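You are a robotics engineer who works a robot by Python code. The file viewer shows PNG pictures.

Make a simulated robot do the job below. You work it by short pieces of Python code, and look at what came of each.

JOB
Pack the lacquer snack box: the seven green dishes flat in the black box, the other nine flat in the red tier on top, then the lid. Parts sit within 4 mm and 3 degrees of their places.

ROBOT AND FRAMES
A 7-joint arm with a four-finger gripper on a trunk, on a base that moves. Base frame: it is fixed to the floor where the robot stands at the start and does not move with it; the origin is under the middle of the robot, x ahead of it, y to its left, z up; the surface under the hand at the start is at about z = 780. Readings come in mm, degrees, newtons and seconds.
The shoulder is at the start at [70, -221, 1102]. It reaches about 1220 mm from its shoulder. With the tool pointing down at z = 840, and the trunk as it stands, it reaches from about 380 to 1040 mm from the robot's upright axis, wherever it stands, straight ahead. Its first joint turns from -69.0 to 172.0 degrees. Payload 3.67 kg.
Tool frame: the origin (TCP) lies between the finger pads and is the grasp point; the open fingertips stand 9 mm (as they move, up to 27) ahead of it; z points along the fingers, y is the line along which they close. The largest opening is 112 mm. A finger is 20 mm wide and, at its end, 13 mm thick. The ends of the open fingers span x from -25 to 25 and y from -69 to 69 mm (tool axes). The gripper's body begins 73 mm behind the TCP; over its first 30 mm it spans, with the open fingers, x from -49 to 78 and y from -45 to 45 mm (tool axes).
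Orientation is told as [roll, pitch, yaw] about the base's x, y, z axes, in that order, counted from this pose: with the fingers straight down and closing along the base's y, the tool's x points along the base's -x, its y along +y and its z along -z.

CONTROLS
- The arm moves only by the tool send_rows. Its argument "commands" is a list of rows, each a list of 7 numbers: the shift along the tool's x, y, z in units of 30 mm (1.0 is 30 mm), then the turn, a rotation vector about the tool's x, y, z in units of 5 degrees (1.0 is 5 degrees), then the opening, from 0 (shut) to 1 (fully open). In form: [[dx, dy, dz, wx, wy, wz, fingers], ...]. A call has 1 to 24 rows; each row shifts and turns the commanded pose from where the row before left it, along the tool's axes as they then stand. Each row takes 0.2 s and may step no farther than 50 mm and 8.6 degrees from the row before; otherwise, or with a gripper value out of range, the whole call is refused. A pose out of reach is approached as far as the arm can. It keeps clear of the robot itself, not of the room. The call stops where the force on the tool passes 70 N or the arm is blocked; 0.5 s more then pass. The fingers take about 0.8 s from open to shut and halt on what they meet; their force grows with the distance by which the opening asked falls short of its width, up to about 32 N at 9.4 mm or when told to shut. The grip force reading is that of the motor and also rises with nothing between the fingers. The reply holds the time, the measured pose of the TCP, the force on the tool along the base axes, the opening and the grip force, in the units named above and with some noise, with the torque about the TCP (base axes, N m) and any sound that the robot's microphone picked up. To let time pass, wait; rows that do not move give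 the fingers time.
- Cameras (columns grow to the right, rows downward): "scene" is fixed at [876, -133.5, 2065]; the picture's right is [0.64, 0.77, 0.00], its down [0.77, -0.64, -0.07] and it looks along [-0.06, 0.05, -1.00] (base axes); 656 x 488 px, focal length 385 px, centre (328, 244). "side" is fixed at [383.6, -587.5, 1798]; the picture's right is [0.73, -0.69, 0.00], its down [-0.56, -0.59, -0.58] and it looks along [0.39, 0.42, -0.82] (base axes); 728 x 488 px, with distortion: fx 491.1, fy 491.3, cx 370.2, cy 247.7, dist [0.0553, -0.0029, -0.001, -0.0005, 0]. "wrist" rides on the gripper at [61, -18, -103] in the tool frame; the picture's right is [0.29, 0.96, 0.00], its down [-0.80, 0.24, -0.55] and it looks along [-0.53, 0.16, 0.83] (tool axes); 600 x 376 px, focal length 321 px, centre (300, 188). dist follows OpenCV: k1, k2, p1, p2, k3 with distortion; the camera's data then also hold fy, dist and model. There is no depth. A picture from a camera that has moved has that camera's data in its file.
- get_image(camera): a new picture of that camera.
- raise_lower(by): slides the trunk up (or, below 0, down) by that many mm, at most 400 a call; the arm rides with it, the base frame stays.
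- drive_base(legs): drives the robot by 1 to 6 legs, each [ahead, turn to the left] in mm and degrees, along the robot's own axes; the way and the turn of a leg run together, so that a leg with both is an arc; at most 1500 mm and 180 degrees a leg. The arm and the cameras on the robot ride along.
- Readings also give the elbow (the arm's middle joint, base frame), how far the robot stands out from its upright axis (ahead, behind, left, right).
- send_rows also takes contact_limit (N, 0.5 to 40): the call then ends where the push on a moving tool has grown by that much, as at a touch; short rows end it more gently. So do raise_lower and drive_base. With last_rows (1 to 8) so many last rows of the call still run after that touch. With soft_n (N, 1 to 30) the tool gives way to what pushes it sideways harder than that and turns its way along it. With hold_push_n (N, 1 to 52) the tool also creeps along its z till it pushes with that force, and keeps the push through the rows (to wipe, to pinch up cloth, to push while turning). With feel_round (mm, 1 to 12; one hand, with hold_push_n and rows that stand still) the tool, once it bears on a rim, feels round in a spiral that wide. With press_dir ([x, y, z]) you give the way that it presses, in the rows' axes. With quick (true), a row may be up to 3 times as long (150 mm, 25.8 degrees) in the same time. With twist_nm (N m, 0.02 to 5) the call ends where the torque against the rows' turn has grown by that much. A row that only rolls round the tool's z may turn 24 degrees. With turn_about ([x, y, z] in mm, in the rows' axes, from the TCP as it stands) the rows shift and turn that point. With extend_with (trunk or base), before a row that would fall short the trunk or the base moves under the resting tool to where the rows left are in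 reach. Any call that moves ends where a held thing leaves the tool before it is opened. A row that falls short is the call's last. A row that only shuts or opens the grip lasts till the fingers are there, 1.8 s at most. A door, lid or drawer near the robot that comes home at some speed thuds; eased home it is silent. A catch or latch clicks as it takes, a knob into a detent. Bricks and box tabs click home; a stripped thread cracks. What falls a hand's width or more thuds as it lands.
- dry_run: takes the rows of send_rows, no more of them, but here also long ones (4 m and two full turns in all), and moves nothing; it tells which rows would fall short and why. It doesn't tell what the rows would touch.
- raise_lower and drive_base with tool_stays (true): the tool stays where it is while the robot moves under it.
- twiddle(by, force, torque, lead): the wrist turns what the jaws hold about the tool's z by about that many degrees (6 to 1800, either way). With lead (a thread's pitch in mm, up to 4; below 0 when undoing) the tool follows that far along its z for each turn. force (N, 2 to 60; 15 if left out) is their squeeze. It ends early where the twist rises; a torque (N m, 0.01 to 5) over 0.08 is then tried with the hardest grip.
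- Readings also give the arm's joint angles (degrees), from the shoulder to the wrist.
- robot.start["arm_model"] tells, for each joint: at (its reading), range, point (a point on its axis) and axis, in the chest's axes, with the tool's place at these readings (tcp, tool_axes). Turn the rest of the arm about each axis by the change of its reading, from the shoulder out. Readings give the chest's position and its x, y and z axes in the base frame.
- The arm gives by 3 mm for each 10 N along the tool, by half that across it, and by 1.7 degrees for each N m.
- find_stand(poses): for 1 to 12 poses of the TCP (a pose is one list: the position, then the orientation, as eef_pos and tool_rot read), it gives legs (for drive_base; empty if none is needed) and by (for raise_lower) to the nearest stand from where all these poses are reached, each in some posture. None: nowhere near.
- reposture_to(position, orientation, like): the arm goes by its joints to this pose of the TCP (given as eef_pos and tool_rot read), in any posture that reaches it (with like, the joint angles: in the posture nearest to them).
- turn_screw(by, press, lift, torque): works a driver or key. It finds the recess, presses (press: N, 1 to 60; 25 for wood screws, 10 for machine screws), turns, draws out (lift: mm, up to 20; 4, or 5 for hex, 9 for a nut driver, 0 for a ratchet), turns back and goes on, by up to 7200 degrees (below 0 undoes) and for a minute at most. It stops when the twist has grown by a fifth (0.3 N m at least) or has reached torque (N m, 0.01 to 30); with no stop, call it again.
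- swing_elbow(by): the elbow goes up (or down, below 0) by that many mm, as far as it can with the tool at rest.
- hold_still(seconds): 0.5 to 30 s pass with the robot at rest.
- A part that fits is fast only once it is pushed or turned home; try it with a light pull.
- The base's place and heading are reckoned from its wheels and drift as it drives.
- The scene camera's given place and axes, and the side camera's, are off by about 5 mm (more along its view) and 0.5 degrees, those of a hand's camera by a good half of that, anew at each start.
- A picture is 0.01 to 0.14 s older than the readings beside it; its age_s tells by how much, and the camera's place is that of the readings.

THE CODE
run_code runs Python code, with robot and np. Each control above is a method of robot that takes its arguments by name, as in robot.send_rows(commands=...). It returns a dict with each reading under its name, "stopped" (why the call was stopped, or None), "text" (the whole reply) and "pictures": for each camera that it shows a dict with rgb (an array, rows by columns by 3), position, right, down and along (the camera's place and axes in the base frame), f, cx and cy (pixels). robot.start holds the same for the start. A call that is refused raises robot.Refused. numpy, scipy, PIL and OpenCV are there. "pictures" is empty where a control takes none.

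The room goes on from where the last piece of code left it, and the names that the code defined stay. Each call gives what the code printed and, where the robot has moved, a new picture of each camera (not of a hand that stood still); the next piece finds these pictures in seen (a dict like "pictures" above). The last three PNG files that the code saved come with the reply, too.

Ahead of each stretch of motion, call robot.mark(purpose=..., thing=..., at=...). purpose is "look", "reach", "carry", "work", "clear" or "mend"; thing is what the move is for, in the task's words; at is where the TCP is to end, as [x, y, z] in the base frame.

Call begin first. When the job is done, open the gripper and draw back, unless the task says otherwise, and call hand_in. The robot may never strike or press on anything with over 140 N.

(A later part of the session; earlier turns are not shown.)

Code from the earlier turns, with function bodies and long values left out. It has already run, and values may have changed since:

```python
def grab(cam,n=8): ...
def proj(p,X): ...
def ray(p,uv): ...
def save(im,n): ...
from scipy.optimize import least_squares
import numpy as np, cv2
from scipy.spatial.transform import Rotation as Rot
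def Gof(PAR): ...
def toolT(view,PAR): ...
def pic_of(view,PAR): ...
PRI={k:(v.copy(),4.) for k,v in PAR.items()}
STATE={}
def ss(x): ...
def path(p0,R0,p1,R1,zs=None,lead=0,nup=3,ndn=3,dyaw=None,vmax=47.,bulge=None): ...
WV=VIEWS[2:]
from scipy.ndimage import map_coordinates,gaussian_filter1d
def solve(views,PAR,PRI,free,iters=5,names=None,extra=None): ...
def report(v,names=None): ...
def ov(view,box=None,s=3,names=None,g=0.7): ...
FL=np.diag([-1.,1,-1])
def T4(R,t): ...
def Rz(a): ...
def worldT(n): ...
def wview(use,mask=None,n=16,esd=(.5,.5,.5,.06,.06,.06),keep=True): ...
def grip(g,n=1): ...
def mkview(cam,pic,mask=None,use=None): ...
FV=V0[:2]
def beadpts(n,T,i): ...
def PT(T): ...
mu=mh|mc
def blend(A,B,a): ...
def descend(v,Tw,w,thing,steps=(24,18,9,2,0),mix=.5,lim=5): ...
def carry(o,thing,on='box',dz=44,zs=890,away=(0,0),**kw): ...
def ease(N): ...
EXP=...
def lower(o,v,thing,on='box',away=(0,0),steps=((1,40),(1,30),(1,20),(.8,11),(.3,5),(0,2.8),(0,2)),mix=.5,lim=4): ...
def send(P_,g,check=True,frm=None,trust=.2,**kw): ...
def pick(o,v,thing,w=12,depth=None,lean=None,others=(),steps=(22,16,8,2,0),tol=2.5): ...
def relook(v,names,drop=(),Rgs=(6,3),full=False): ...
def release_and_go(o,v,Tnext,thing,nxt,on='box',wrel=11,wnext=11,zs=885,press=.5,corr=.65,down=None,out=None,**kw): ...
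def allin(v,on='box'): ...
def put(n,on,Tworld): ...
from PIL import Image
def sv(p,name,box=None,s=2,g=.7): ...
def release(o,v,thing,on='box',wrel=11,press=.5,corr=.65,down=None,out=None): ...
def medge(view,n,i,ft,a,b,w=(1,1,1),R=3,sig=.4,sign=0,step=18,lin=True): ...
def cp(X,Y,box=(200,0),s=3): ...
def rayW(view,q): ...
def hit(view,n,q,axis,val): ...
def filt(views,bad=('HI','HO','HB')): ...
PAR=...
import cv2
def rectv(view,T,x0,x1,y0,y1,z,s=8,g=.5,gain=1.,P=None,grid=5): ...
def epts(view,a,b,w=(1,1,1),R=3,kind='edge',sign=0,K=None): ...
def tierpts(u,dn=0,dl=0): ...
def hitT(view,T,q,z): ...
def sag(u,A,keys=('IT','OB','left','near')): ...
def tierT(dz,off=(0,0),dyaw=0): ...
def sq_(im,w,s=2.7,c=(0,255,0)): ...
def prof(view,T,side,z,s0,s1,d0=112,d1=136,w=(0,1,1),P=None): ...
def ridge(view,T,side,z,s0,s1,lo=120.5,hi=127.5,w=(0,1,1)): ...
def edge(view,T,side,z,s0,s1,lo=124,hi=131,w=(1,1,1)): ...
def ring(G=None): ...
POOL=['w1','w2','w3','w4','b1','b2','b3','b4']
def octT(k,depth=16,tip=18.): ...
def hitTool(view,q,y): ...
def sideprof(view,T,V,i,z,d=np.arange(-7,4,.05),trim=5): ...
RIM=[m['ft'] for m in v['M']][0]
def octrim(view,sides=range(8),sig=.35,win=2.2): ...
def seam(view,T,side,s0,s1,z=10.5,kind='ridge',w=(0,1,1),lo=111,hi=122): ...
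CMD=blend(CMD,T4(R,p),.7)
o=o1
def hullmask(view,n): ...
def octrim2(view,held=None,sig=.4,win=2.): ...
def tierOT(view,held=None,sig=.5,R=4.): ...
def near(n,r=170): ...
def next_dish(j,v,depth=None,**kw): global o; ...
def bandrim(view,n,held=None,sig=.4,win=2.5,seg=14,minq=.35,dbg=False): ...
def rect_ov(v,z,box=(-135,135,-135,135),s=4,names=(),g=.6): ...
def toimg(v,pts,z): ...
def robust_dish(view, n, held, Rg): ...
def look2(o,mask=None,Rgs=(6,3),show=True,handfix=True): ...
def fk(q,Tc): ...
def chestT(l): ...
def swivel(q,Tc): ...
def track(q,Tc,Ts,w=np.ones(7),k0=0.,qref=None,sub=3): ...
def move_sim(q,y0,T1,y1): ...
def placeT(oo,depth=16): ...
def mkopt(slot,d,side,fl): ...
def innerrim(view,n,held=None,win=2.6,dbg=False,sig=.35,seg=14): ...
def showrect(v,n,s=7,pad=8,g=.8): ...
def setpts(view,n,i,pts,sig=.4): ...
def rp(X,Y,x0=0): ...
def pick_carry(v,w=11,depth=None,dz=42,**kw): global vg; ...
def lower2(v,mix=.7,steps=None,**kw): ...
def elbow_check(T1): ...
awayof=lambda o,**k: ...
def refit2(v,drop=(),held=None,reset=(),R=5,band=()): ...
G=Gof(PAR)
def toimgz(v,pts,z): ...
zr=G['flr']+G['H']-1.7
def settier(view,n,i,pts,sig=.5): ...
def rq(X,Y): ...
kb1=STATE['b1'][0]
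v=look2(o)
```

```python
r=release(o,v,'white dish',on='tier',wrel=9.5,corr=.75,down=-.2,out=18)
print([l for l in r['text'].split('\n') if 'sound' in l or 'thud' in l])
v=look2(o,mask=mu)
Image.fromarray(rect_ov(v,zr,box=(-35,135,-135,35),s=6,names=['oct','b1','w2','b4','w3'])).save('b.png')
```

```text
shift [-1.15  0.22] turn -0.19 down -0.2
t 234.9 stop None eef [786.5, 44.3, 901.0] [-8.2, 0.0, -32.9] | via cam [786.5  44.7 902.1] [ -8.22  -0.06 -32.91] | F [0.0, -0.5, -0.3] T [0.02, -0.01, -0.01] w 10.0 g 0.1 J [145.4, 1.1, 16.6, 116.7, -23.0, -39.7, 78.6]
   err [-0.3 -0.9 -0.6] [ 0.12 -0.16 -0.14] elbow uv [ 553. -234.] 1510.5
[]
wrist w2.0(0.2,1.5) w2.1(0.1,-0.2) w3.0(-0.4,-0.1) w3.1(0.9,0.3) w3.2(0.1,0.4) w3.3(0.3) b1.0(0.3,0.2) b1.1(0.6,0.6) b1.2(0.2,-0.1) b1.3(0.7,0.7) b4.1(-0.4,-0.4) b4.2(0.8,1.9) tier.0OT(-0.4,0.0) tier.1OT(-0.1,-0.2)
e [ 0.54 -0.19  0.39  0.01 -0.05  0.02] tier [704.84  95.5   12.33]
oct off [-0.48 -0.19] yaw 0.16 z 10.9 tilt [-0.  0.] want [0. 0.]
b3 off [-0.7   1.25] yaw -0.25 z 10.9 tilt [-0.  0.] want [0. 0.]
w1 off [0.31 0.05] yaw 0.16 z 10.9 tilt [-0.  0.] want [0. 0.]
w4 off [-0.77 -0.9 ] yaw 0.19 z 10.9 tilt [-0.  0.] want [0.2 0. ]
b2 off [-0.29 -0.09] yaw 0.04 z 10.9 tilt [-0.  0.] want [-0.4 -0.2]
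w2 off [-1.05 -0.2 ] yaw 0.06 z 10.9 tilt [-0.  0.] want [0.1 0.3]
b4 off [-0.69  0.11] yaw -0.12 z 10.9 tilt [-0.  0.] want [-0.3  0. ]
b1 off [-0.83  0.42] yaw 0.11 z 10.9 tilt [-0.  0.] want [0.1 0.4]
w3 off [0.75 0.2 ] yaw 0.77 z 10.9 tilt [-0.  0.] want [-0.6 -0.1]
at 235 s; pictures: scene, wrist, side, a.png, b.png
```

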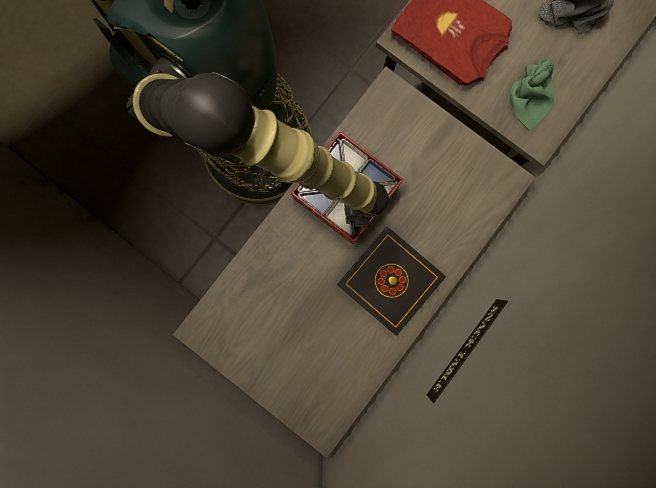

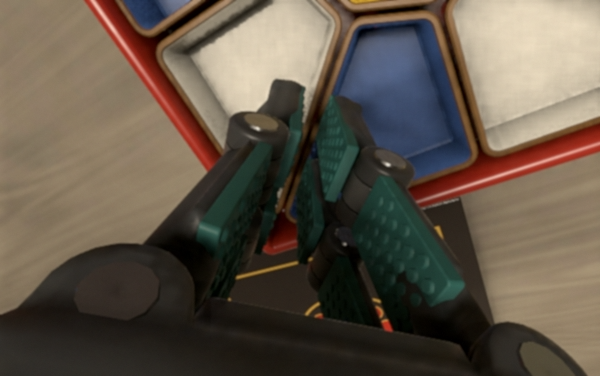

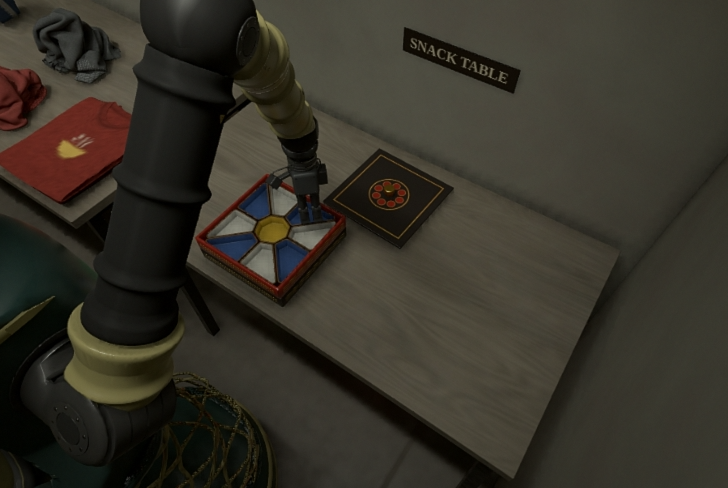

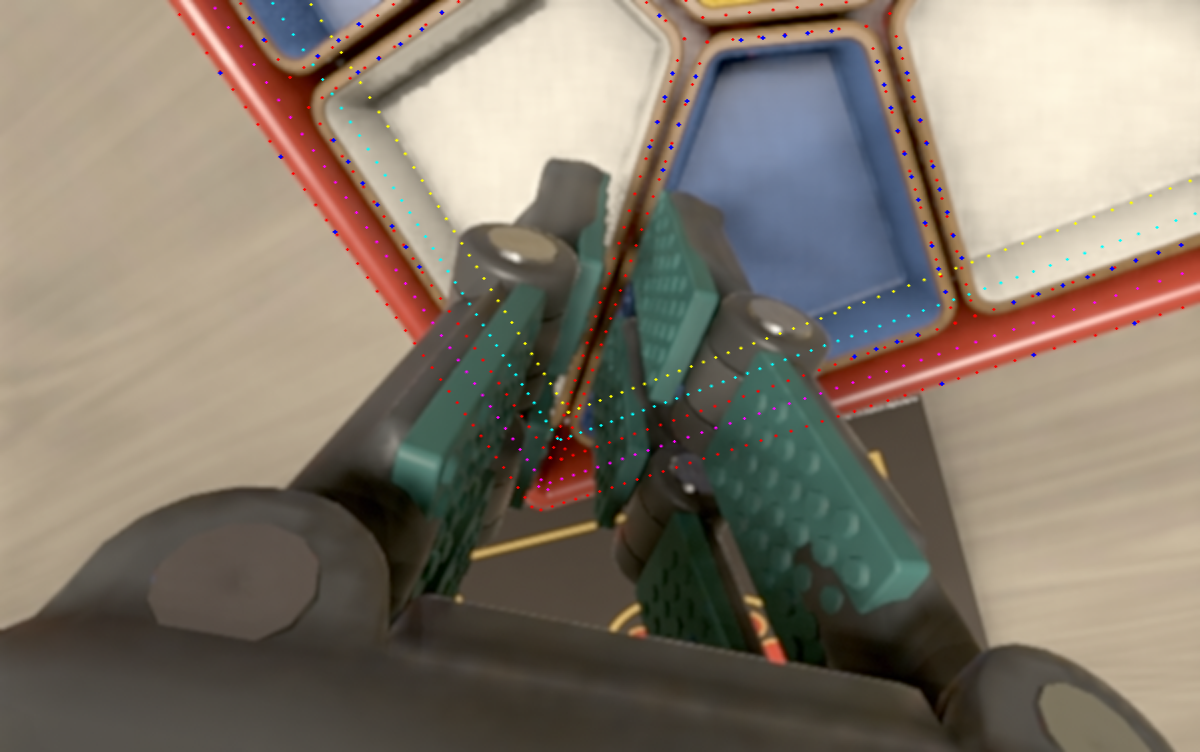

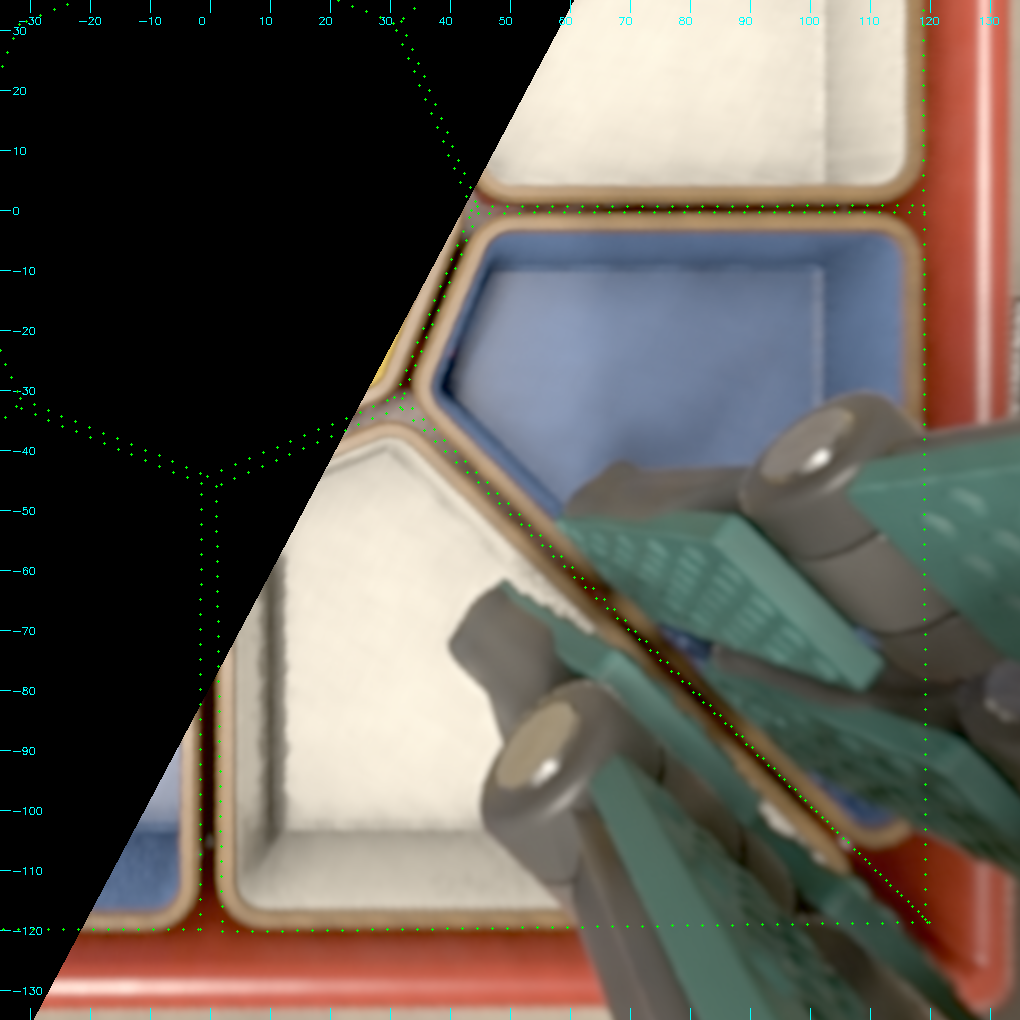

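```python
ls_=mkview('scene',grab('scene',24),None,use=['lid']);ld_=mkview('side',grab('side',24),None,use=['lid'])
TL=worldT('lid');print(TL.round(2),G['Hl'],G['Wl'])
cand=[]
for j,u in enumerate(WV):
    if u['state']['lid'][1]!='table': continue
    p_=pic_of(u,PAR);X,Y=np.meshgrid(np.arange(-120,121,10.),np.arange(-120,121,10.));W_=np.c_[X.ravel(),Y.ravel(),np.full(X.size,8.)]@TL[:3,:3].T+TL[:3,3]
    ok=((W_-p_['position'])@np.array(p_['along']))>50;q=proj(p_,W_);ok&=(q[:,0]>0)&(q[:,0]<599)&(q[:,1]>0)&(q[:,1]<375);qi=np.clip(q,0,[599,375]).astype(int);ok&=~u['mask'][qi[:,1],qi[:,0]]
    if ok.sum()>40: cand.append((j,int(ok.sum()),bool(ok[X.size//2]),(np.linalg.inv(TL)@np.r_[p_['position'],1])[:3].round().tolist()))
print(cand)
Image.fromarray(np.hstack([rectv(u,TL,-140,140,-140,140,8,s=2.8,g=.6,grid=20) for u in(ls_,ld_)])).save('a.png')
```

```text
[[   0.99   -0.16    0.   1031.41]
 [   0.16    0.99    0.     22.76]
 [   0.      0.      1.    782.26]
 [   0.      0.      0.      1.  ]] 7.4818903123953495 253.8704613161248
[(9, 222, False, [-284.0, 26.0, 190.0]), (10, 98, False, [-283.0, 20.0, 150.0]), (32, 197, True, [-148.0, -207.0, 196.0]), (33, 75, False, [-151.0, -212.0, 144.0]), (52, 49, False, [-127.0, -233.0, 160.0]), (60, 121, False, [-284.0, 94.0, 225.0]), (61, 49, False, [-286.0, 95.0, 184.0]), (65, 126, False, [-312.0, 103.0, 228.0]), (66, 44, False, [-312.0, 104.0, 189.0])]
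at 235 s; pictures: a.png
```

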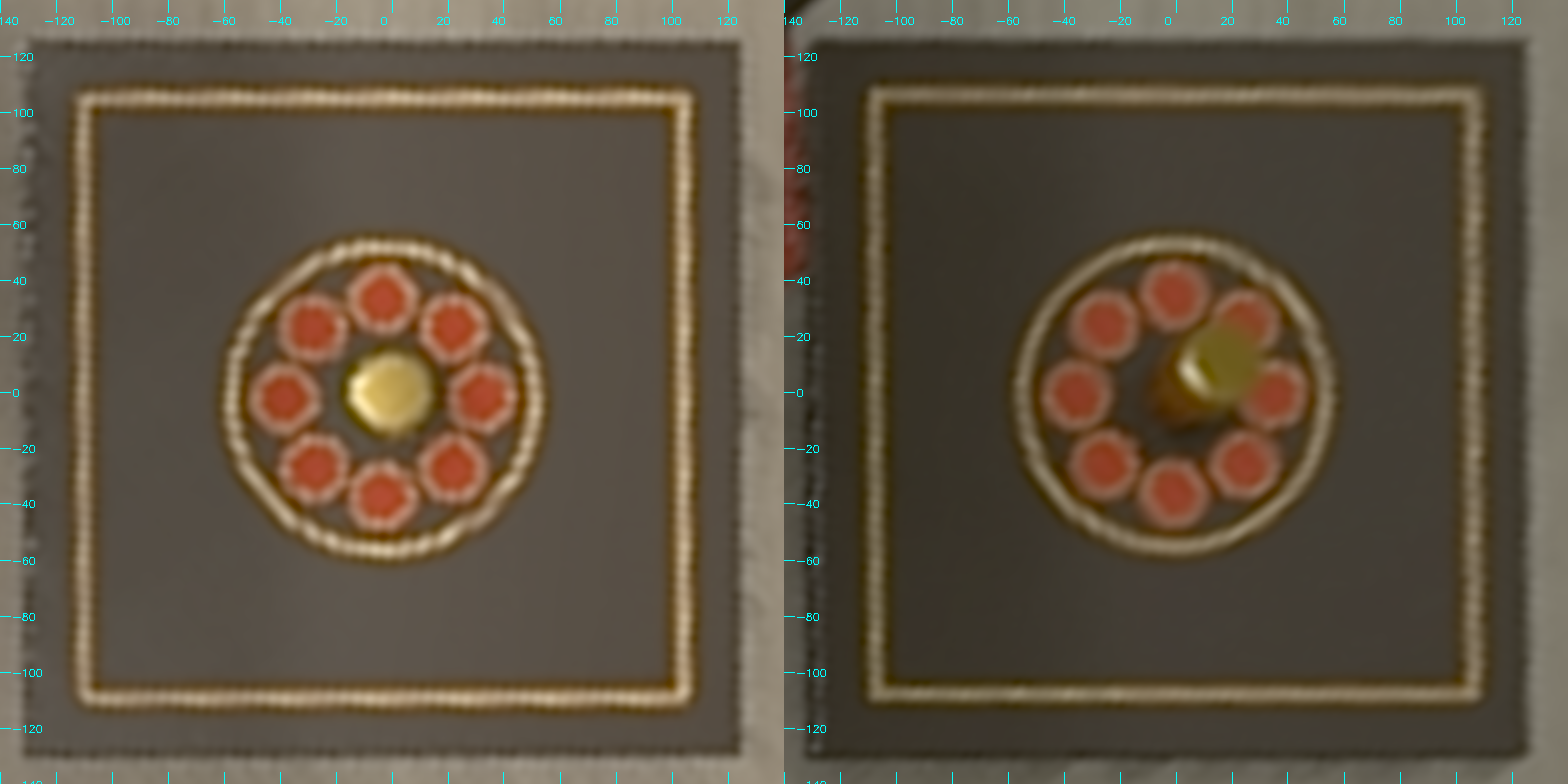

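```python
def lidT(x): return T4(Rz(x[2]),[x[0],x[1],G['z0']+x[3]])
def goldpts(u,T,hs=107.2,rc=54.4,R=5.,bad=None,occl=None):
    p_=pic_of(u,PAR);im=u['pic']['rgb'];ch=im[...,1]+.3*im[...,0]-.6*im[...,2];out=[];d=np.arange(-R-3,R+3.01,.1)
    segs=[]
    for k in range(4):
        Rk=Rz(90*k)[:2,:2]
        for s in np.arange(-90,91,20): segs.append(('s',k,np.array([Rk@[hs,s+t] for t in np.arange(-8,8.1,1)]),np.tile(Rk[:,0],(17,1))))
    for a in np.arange(0,360,15):
        t=np.radians(a+np.arange(-6,6.1,1));n=np.c_[np.cos(t),np.sin(t)];segs.append(('c',a,n*rc,n))
    for kind,k,Pp,n in segs:
        dd=d if kind=='s' else d[np.abs(d)<min(R,3.5)+2.5]
        Q=Pp[:,None]+dd[None,:,None]*n[:,None];W_=np.c_[Q.reshape(-1,2),np.zeros(Q.size//2)]@T[:3,:3].T+T[:3,3]
        if ((W_-p_['position'])@np.array(p_['along'])).min()<40: continue
        q=proj(p_,W_);h,w=ch.shape
        if q.min()<1 or q[:,0].max()>w-2 or q[:,1].max()>h-2: continue
        if u.get('mask') is not None and u['cam']=='wrist' and u['mask'][q[:,1].astype(int),q[:,0].astype(int)].any(): continue
        pr=map_coordinates(ch,[q[:,1]-.5,q[:,0]-.5],order=3).reshape(Q.shape[:2]).mean(0);ps=gaussian_filter1d(pr,8,mode='nearest');j=np.argmax(ps)
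        if j<22 or j>len(dd)-23 or ps[j]-max(ps[:j].min(),ps[j:].min())<18: continue
        c=Pp[len(Pp)//2]+dd[j]*n[len(Pp)//2];col=map_coordinates(im[...,0]/np.maximum(im[...,1],1),proj(p_,(T@np.r_[c,0,1])[None,:3])[:,::-1].T-.5,order=1)[0]
        if not 1.05<col<1.6: continue
        out.append((kind,k,proj(p_,(T@np.r_[c,0,1])[None,:3])[0]))
    return out
def lidres(u,T,M,hs,rc):
    if not M: return np.zeros(0)
    p_=pic_of(u,PAR);Ti=np.linalg.inv(T);o2=Ti[:3,:3]@p_['position']+Ti[:3,3];d=ray(p_,np.array([m[2] for m in M]))@Ti[:3,:3].T;X=o2+d*(-o2[2]/d[:,2:3])
    return np.array([x[:2]@Rz(90*m[1])[:2,0]-hs if m[0]=='s' else np.linalg.norm(x[:2])-rc for m,x in zip(M,X)])
LV=[ls_,ld_]+[WV[j] for j in (9,10,32,33,52,60,65)]
x=np.array([1029.3,20.5,9.4,10.,107.2,54.4]);ne=len(LV);E=np.zeros((ne,3))
for R_ in (7,4,3):
    Ms=[goldpts(u,T4(np.eye(3),E[i])@lidT(x),x[4],x[5],R=R_) for i,u in enumerate(LV)]
    def f(y):
        e=y[6:].reshape(-1,3);return np.concatenate([lidres(u,T4(np.eye(3),e[i])@lidT(y),M,y[4],y[5])/1. for i,(u,M) in enumerate(zip(LV,Ms))]+[y[6:]/.9])
    s=least_squares(f,np.r_[x,E.ravel()],loss='soft_l1');x=s.x[:6];E=s.x[6:].reshape(-1,3)
    print(x.round(2),np.sqrt(np.diag(np.linalg.inv(s.jac.T@s.jac)))[:6].round(2),[len(M) for M in Ms])
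print(E.round(1));print([lidres(u,T4(np.eye(3),E[i])@lidT(x),M,x[4],x[5]).std().round(2) for i,(u,M) in enumerate(zip(LV,Ms)) if M])
LX=x.copy()
sv(WV[32]['pic'],'a.png',box=(0,10,240,270),s=4,g=.6);sv(ld_['pic'],'b.png',box=(365,170,415,215),s=20,g=.6)
```

```text
[1029.03   19.63    9.5    11.21  106.63   53.89] [0.62 0.49 0.1  0.67 0.14 0.14] [64, 64, 16, 4, 15, 3, 4, 9, 10]
[1029.06   19.63    9.5    11.19  106.62   53.88] [0.59 0.48 0.1  0.65 0.14 0.14] [64, 64, 17, 4, 16, 4, 5, 9, 10]
[1029.07   19.62    9.5    11.18  106.63   53.89] [0.58 0.48 0.1  0.65 0.14 0.14] [64, 64, 19, 4, 16, 4, 6, 9, 10]
[[-0.7 -0.1  0.4]
 [ 0.   0.2 -0.2]
 [ 0.2 -0.  -0.3]
 [ 0.5  0.1  0.6]
 [-0.3 -0.1 -0.4]
 [ 0.  -0.5 -0.5]
 [-0.1  0.3  0.3]
 [ 0.  -0.1 -0. ]
 [ 0.2  0.2  0.2]]
[np.float64(0.18), np.float64(0.21), np.float64(0.18), np.float64(0.15), np.float64(0.1), np.float64(0.13), np.float64(0.1), np.float64(0.17), np.float64(0.05)]
at 235 s; pictures: a.png, b.png
```

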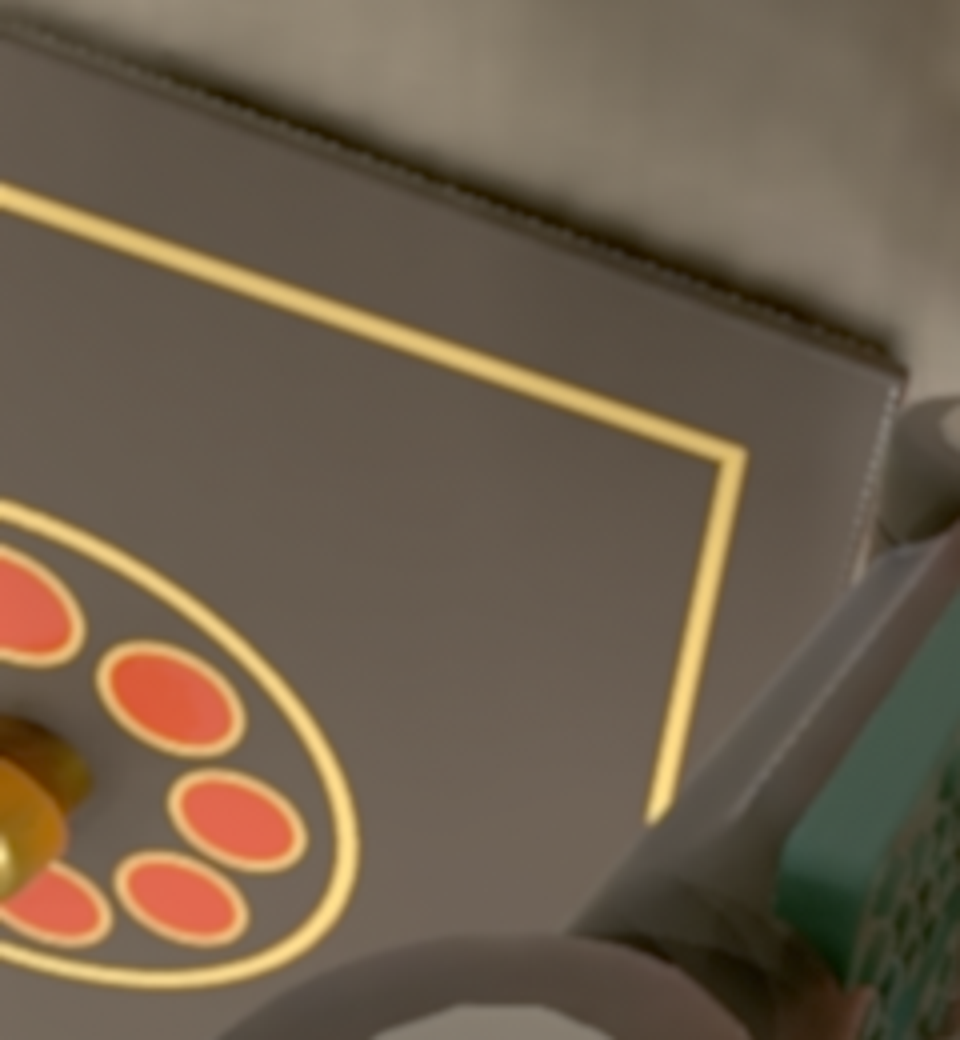

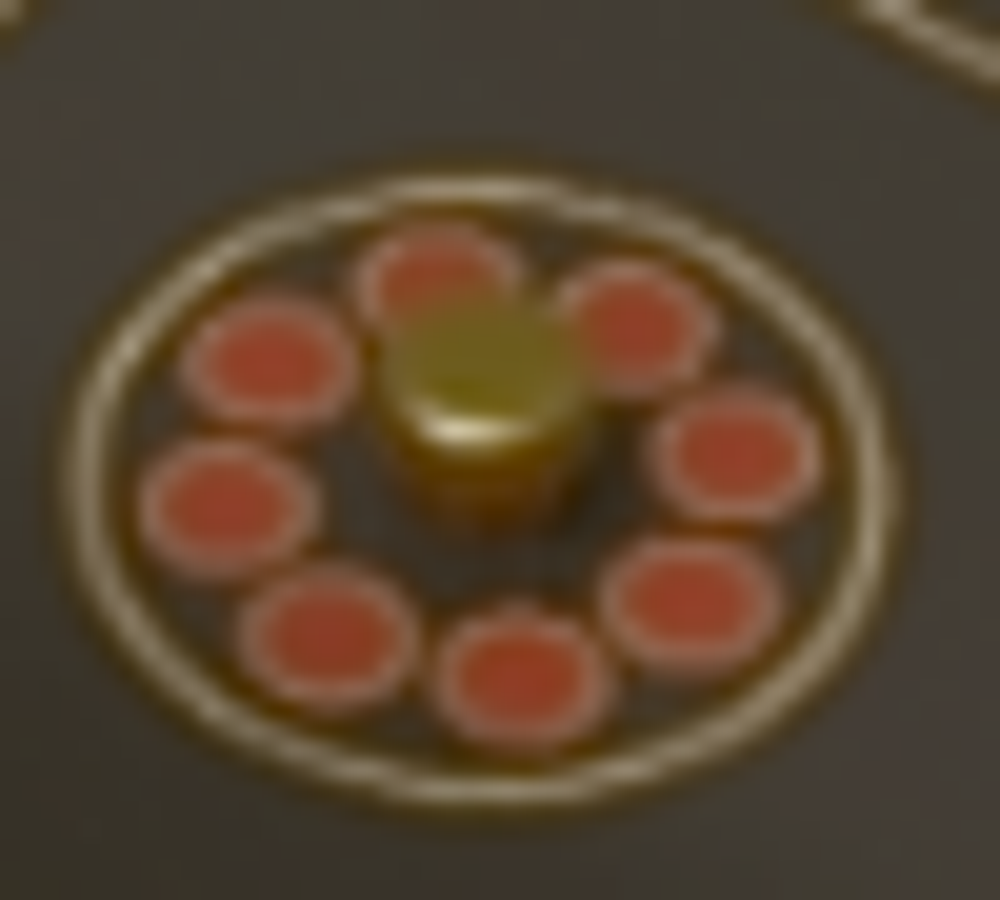

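```python
YL=-33.
def knobT(TL,clear=3.5,tip=26.3): return T4(Rz(YL)@FL,TL[:3,3]+[0,0,clear+tip])
Tw=knobT(lidT(LX));print(Tw.round(2))
Q=path(*PT(CMD),Tw[:3,3]+[0,0,40],Tw[:3,:3],zs=910,lead=0,nup=2,ndn=4,vmax=42.);print([q[0].round().tolist() for q in Q])
gq=[(10+(46-10)*ss((i+1)/max(len(Q)*.8,1)))/112 for i in range(len(Q))]
robot.mark(purpose='reach',thing='lid',at=Tw[:3,3].round(1).tolist())
r=send(Q,gq,trust=.1)
vl1=wview(['lid'],mu,keep=False);vl1['M']=[]
sv(vl1['pic'],'a.png',s=2)
fs=mkview('scene',grab('scene',24),None,use=['tier']);fd=mkview('side',grab('side',24),None,use=['tier'])
Image.fromarray(np.hstack([rect_ov(u,zr,box=(-140,140,-140,140),s=2.8,names=['oct']+POOL) for u in(fs,fd)])).save('b.png')
```

```text
[[  -0.84    0.54    0.   1029.07]
 [   0.54    0.84    0.     19.62]
 [   0.      0.     -1.    823.24]
 [   0.      0.      0.      1.  ]]
[[794.0, 45.0, 906.0], [815.0, 42.0, 910.0], [850.0, 39.0, 910.0], [886.0, 35.0, 910.0], [921.0, 31.0, 910.0], [956.0, 27.0, 910.0], [992.0, 24.0, 903.0], [1015.0, 21.0, 887.0], [1026.0, 20.0, 871.0], [1029.0, 20.0, 863.0]]
t 237.5 stop None eef [1029.4, 18.7, 861.6] [-0.3, 0.0, -33.1] | via cam [1027.9   18.4  862.6] [ -0.28  -0.12 -33.08] | F [0.3, 0.1, -0.9] T [-0.03, 0.0, 0.0] w 46.1 g 0.1 J [127.9, 10.0, 15.3, 86.0, -25.7, -46.6, 65.9]
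   err [-0.4 -1.  -1.1] [-0.3   0.06 -0.08] elbow uv [ 656. -317.] 1392.1
at 238 s; pictures: scene, wrist, side, a.png, b.png
```

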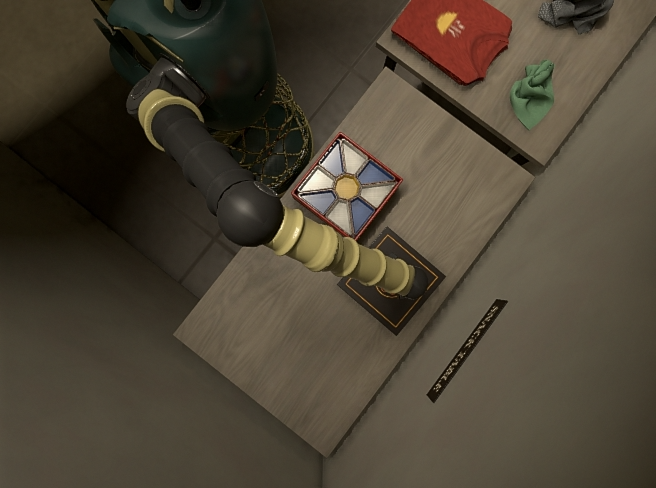

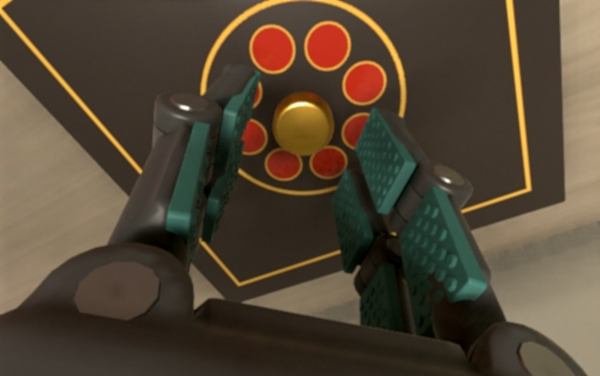

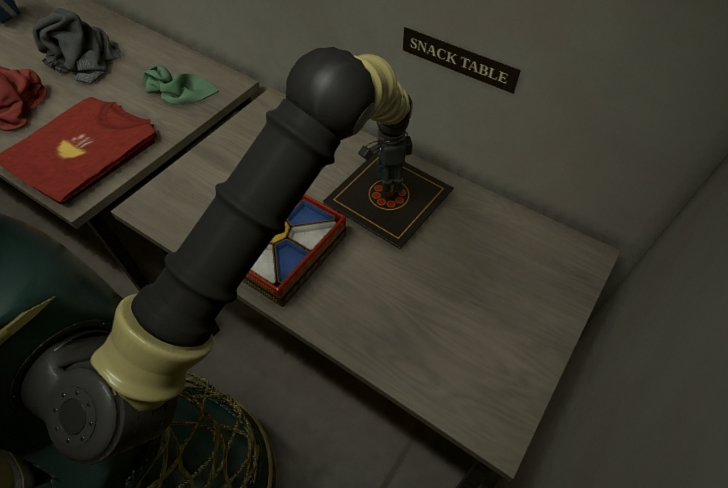

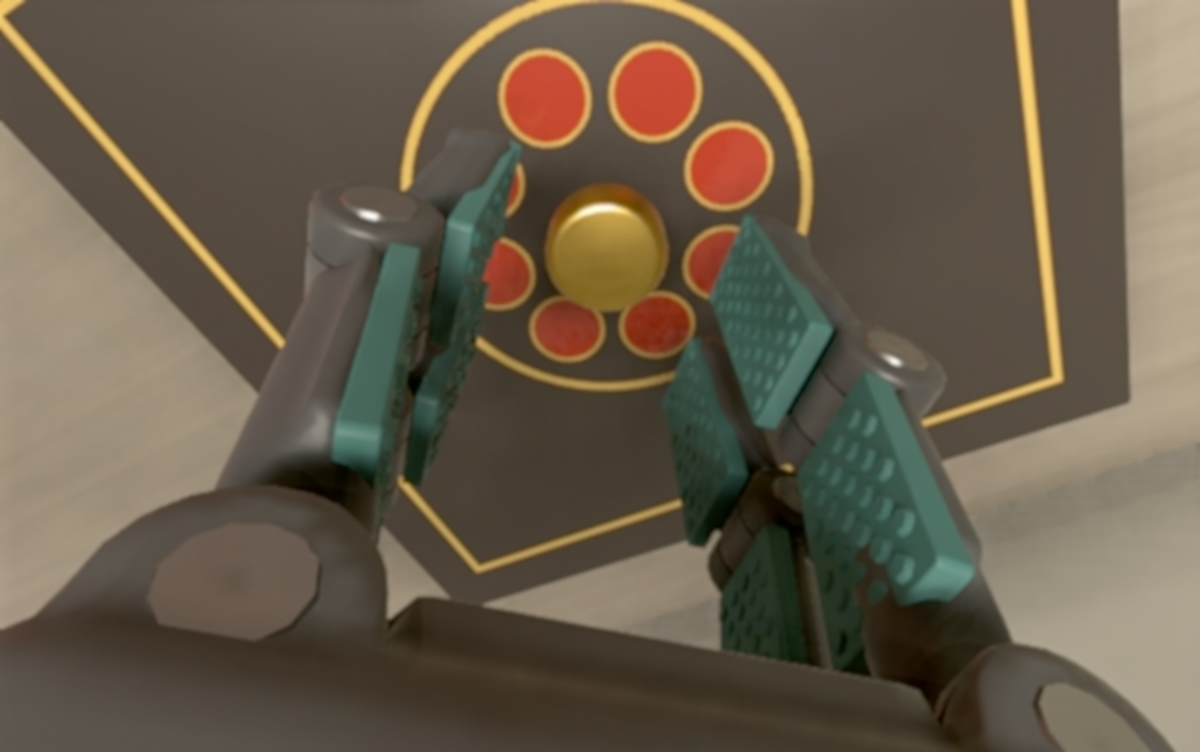

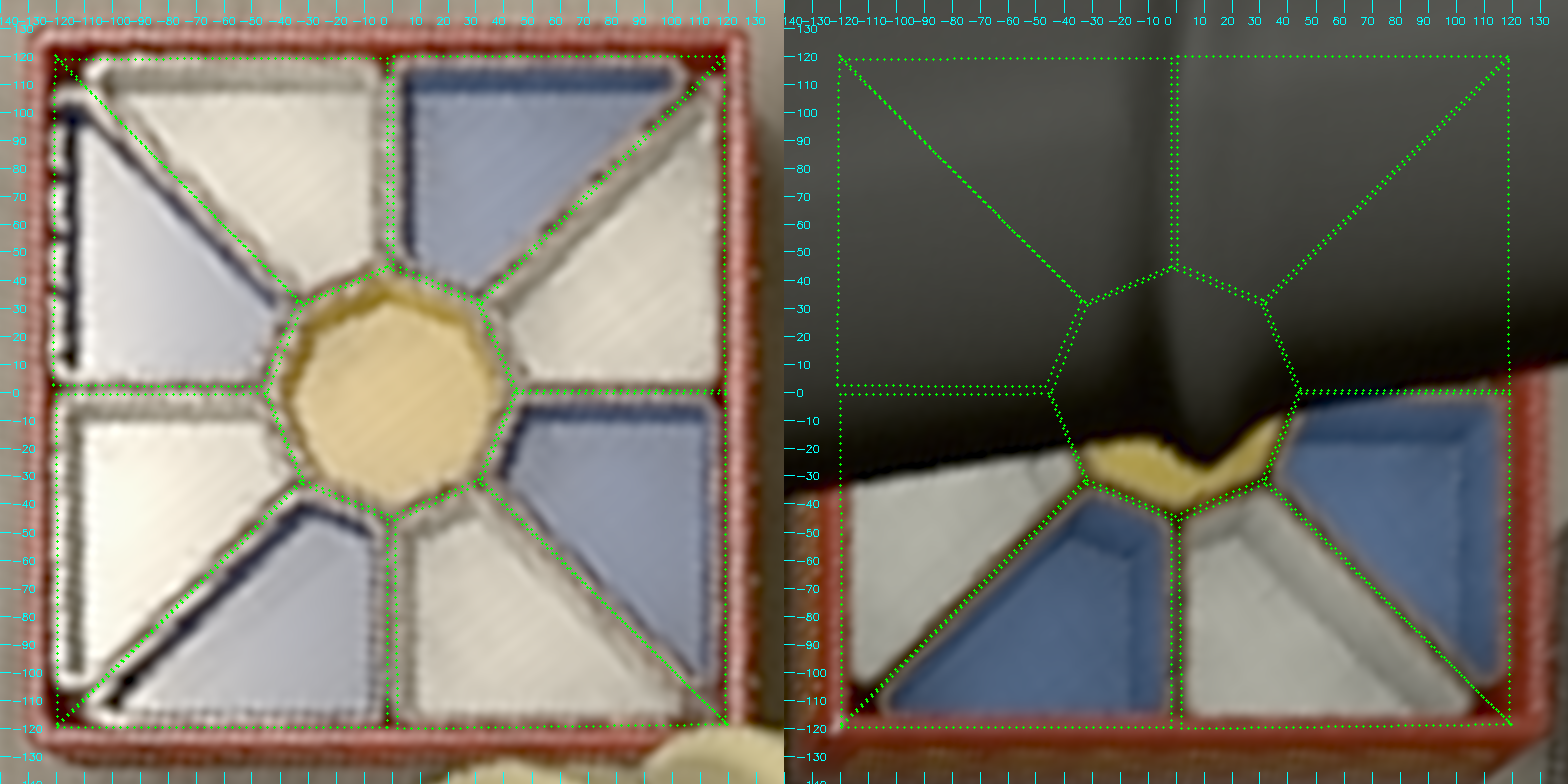

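```python
def mk_mask(polys,s=2,grow=3):
    m=np.zeros((376,600),np.uint8)
    for P_ in polys: cv2.fillPoly(m,[np.round(np.array(P_)/s).astype(np.int32)],1)
    return cv2.dilate(m,np.ones((2*grow+1,)*2,np.uint8))>0
m46=mk_mask([[(445,125),(528,140),(500,260),(492,320),(425,490),(390,540),(395,620),(0,752),(0,620),(210,485),(300,300),(300,190),(400,175)],[(745,208),(815,230),(870,320),(950,370),(945,420),(990,550),(1015,640),(1200,752),(720,752),(700,560),(680,545),(655,395),(700,330),(705,290)],[(390,600),(430,592),(940,690),(1200,752),(0,752)]])
vl1['mask']=m46
def fitlid(u,T0,sd=(3,3,3,1,1,1),Rs=(6,3,3),verbose=True):
    y=np.zeros(6)
    def TT(y): return T0@T4(Rot.from_rotvec(np.radians(y[3:])).as_matrix(),y[:3])
    for R_ in Rs:
        M=goldpts(u,TT(y),LX[4],LX[5],R=R_);s=least_squares(lambda y:np.r_[lidres(u,TT(y),M,LX[4],LX[5])/.3,y/np.array(sd)],y,loss='soft_l1');y=s.x
    if verbose: print(u['cam'],'n',len(M),'change',y.round(2),'sd',np.sqrt(np.diag(np.linalg.inv(s.jac.T@s.jac))).round(2),'rms',lidres(u,TT(y),M,LX[4],LX[5]).std().round(2))
    return TT(y)
TL1=fitlid(vl1,lidT(LX));TL1b=fitlid(vl1,lidT(LX),sd=(3,3,3,.08,.08,1))
print(TL1b.round(2))
Image.fromarray(np.hstack([rectv(vl1,TL1b,-30,30,-30,30,z,s=8,g=.7,grid=5) for z in(14,19,24)])).save('a.png')
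print('cam',(np.linalg.inv(TL1b)@np.r_[pic_of(vl1,PAR)['position'],1]).round(1))
Image.fromarray(rectv(vl1,TL1b,-140,140,-140,140,0,s=4,g=.7,grid=10)).save('b.png')
```

```text
wrist n 21 change [-0.19  0.13  0.93  0.14  0.14  0.08] sd [0.2  0.15 0.16 0.12 0.12 0.1 ] rms 0.0
wrist n 21 change [-0.28  0.16  0.84  0.06  0.04  0.11] sd [0.18 0.12 0.17 0.08 0.08 0.1 ] rms 0.08
[[   0.99   -0.17    0.   1028.77]
 [   0.17    0.99   -0.     19.73]
 [  -0.      0.      1.    794.28]
 [   0.      0.      0.      1.  ]]
cam [-55.5  26.9 168.9   1. ]
at 238 s; pictures: a.png, b.png
```

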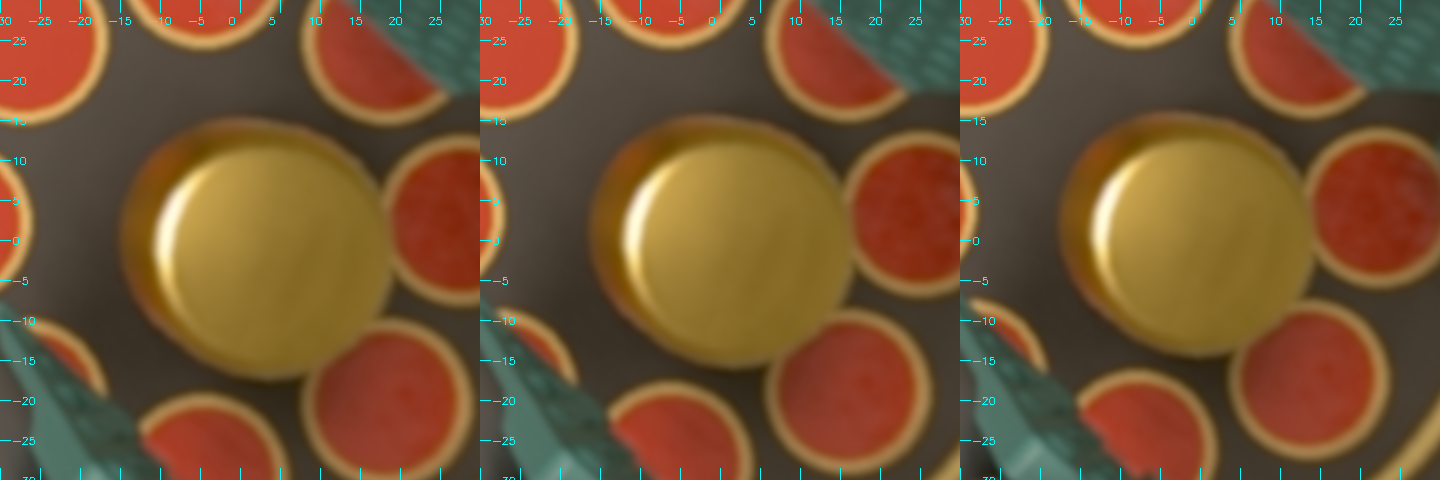

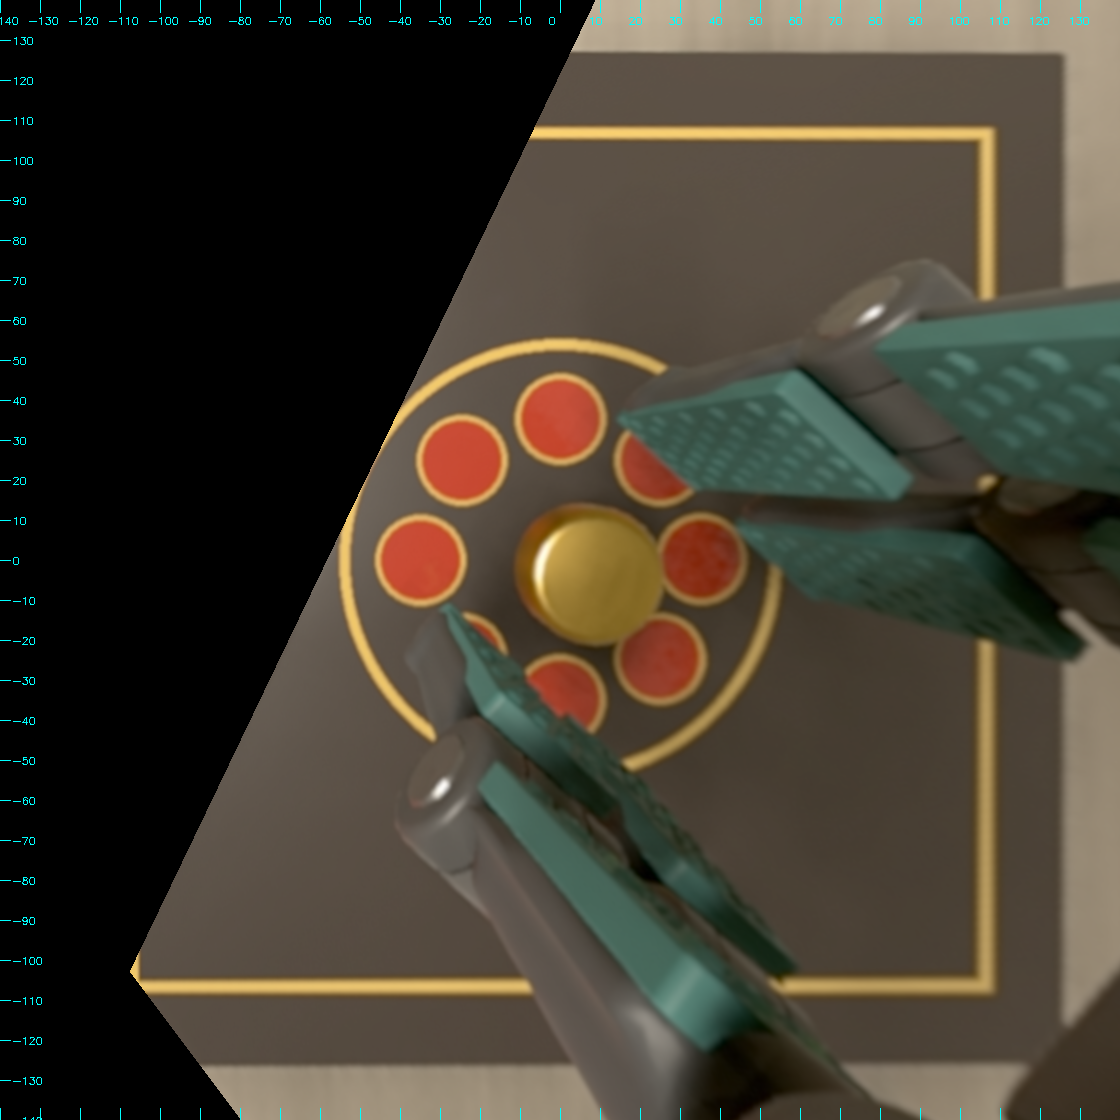

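```python
Tw=knobT(TL1b,clear=4)
r=descend(vl1,Tw,46,'lid',steps=(33,24,15,7,2,0),mix=.7)
vl2=wview(['lid'],m46,keep=False);vl2['M']=[];TL2=fitlid(vl2,TL1b,sd=(3,3,3,.08,.08,.3))
D=np.linalg.inv(T4(*toolT(vl2,PAR)))@TL2;print('lid in tool',D[:3,3].round(2))
if np.abs(D[:2,3]).max()<2.5:
    r=grip(0.)
    vl3=wview(['lid'],m46,keep=False);vl3['M']=[];sv(vl3['pic'],'a.png',s=2)
```

```text
t 239.7 stop None eef [1029.6, 19.6, 823.6] [0.2, -0.1, -33.0] | via cam [1029.2   18.4  824.6] [  0.35  -0.27 -33.07] | F [-0.7, 0.3, 0.0] T [-0.01, -0.01, 0.01] w 46.1 g 0.0 J [125.2, 9.5, 14.7, 85.9, -25.7, -43.4, 65.9]
   err [ 0.3 -1.5 -1.2] [-0.04 -0.38 -0.12] elbow uv [ 671. -312.] 1369.4
wrist n 15 change [ 0.87 -1.04 -0.58  0.03 -0.02 -0.04] sd [0.23 0.14 0.16 0.07 0.08 0.12] rms 0.06
lid in tool [-0.28 -0.06 30.4 ]
t 240.4 stop None eef [1029.9, 19.3, 823.8] [0.2, -0.1, -33.0] | via cam [1029.6   18.   824.8] [  0.33  -0.23 -33.12] | F [-0.6, 0.3, 0.3] T [-0.03, 0.07, -0.06] w 28.1 g 31.5 J [125.2, 9.5, 14.7, 85.8, -25.6, -43.5, 65.9]
   > mean force: [-0.07, 0.1, 0.5]
at 240 s; pictures: scene, wrist, side, a.png
```

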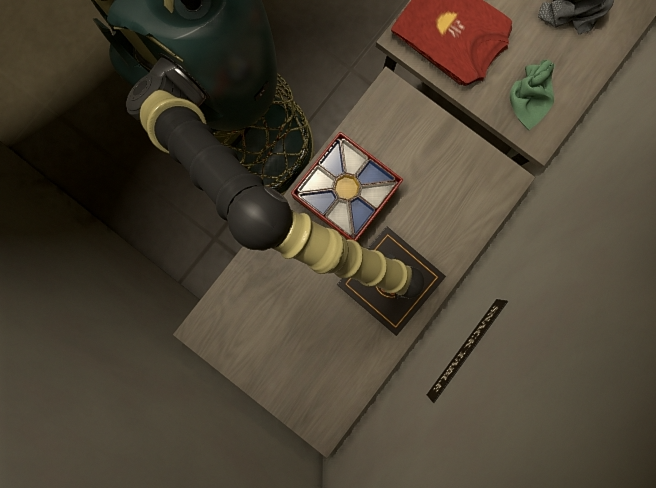

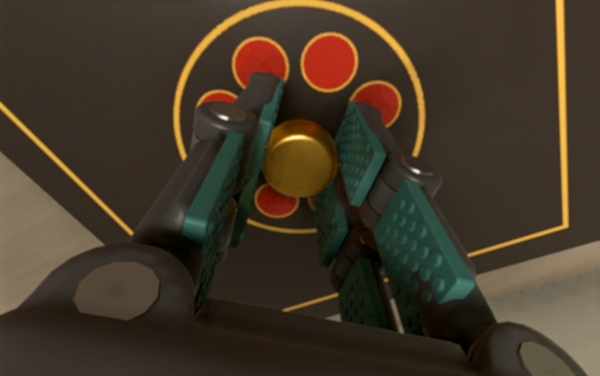

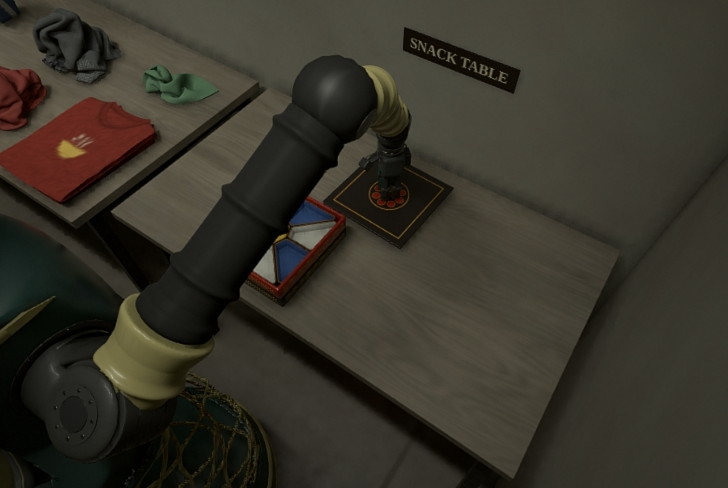

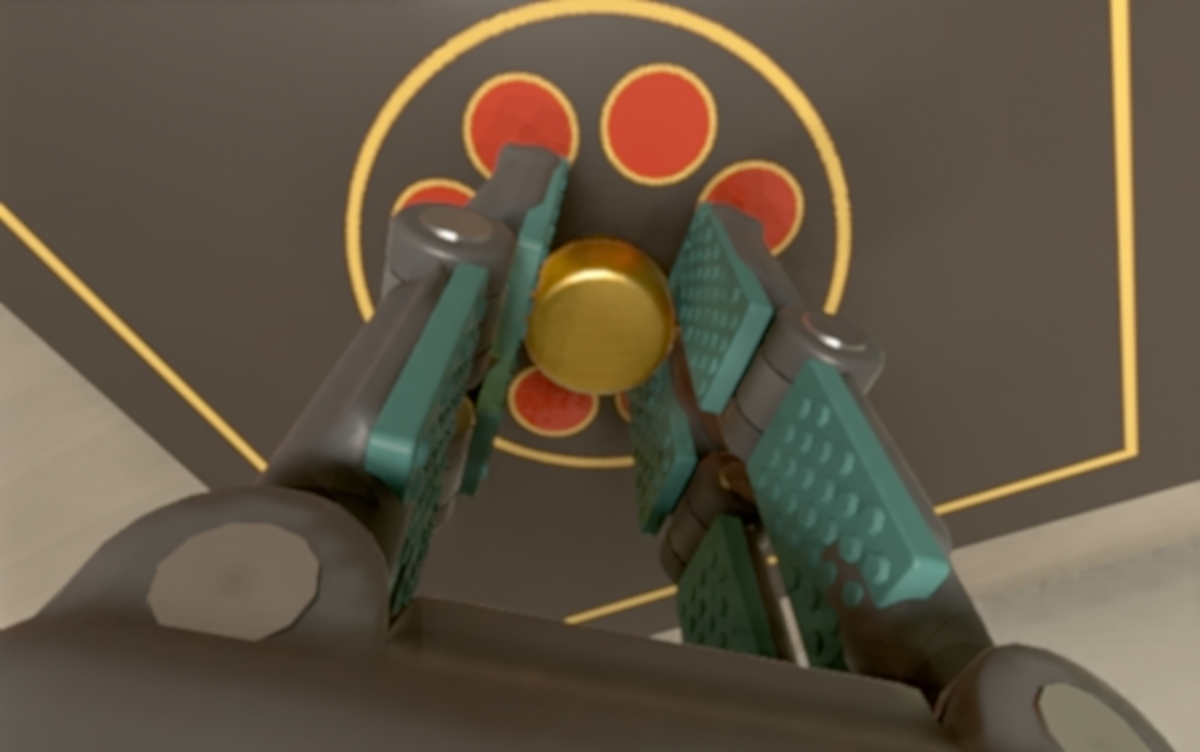

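```python
m28=mk_mask([[(495,140),(572,152),(555,250),(530,350),(485,495),(440,540),(415,600),(0,752),(0,620),(210,485),(260,475),(375,305),(385,210),(465,198)],[(700,198),(765,215),(800,300),(885,345),(875,400),(950,540),(995,640),(1200,752),(675,752),(675,590),(638,525),(622,395),(668,360),(665,265)],[(390,600),(430,592),(940,690),(1200,752),(0,752)]])
vl3['mask']=m28;TL3=fitlid(vl3,TL2,sd=(3,3,1,.15,.15,1));HL=np.linalg.inv(T4(*toolT(vl3,PAR)))@TL3;print(HL.round(3))
G=Gof(PAR);HT=11.6   # lid top over the plug's underside
def lidon(dz,off=(0,0),dyaw=0): return worldT('tier')@T4(Rz(dyaw),[off[0],off[1],Gof(PAR)['Hr']+HT+dz])   # dz: plug underside over the tier rim
Tq=lidon(7)@np.linalg.inv(HL);Tq[:2,3]-=[.6,-.6];print(Tq.round(2))
P_=path(*PT(CMD),*PT(Tq),zs=Tq[2,3]+12,lead=4,nup=5,vmax=40.);print([q[0].round().tolist() for q in P_])
robot.mark(purpose='carry',thing='lid',at=(Tq[:3,3]-[0,0,10.5]).round(1).tolist())
r=send(P_,0.)
vl4=wview(['lid'],m28,keep=False);vl4['M']=[];TL4=fitlid(vl4,T4(*toolT(vl4,PAR))@HL,sd=(1,1,1,2,2,1))
print('wrist: lid in tier',(np.linalg.inv(worldT('tier'))@TL4).round(3))
hs=mkview('scene',grab('scene',24),None,use=['lid']);hd=mkview('side',grab('side',24),None,use=['lid'])
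for u in(hs,hd):
    T_=fitlid(u,TL4,sd=(3,3,.01,.01,.01,1));print((np.linalg.inv(worldT('tier'))@T_)[:2].round(3))
```

```text
wrist n 17 change [-0.29 -0.22  0.01  0.04 -0.02  0.03] sd [0.19 0.14 0.14 0.1  0.12 0.13] rms 0.03
[[-0.735  0.678 -0.006  0.244]
 [ 0.678  0.735  0.004 -0.34 ]
 [ 0.007 -0.001 -1.    30.569]
 [ 0.     0.     0.     1.   ]]
[[ -0.86   0.51   0.01 704.42]
 [  0.51   0.86   0.    96.25]
 [ -0.01   0.    -1.   912.41]
 [  0.     0.     0.     1.  ]]
[[1029.0, 20.0, 835.0], [1029.0, 20.0, 860.0], [1029.0, 20.0, 889.0], [1029.0, 20.0, 914.0], [1022.0, 22.0, 924.0], [1000.0, 27.0, 924.0], [963.0, 36.0, 924.0], [926.0, 44.0, 924.0], [890.0, 53.0, 924.0], [853.0, 61.0, 924.0], [817.0, 70.0, 924.0], [780.0, 79.0, 924.0], [743.0, 87.0, 924.0], [720.0, 93.0, 921.0], [707.0, 96.0, 916.0], [704.0, 96.0, 912.0]]
t 244.1 stop None eef [703.2, 96.1, 912.9] [0.2, 0.0, -30.2] | via cam [702.9  97.2 913.1] [  0.4   -0.08 -30.24] | F [0.3, -0.8, -3.9] T [-0.02, 0.01, -0.02] w 27.5 g 31.6 J [151.6, -1.3, 22.9, 127.1, -21.1, -27.3, 82.9]
   err [-1.4  0.4  0.6] [0.27 0.12 0.14] elbow uv [ 510. -210.] 1542.4
wrist n 17 change [-0.08 -0.04  0.02  0.02 -0.02  0.11] sd [0.2  0.17 0.18 0.2  0.27 0.13] rms 0.0
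wrist: lid in tier [[ 1.    -0.004  0.001 -1.842]
 [ 0.004  1.    -0.005  1.502]
 [-0.001  0.005  1.    62.395]
 [ 0.     0.     0.     1.   ]]
scene n 45 change [-0.59 -0.37  0.    0.    0.   -0.12] sd [0.08 0.07 0.01 0.01 0.01 0.07] rms 0.15
[[ 1.    -0.002  0.001 -2.433]
 [ 0.002  1.    -0.005  1.131]]
side n 54 change [ 0.69 -0.24 -0.   -0.    0.    0.01] sd [0.06 0.07 0.01 0.01 0.01 0.06] rms 0.18
[[ 1.    -0.005  0.001 -1.149]
 [ 0.005  1.    -0.005  1.261]]
at 244 s; pictures: scene, wrist, side
```

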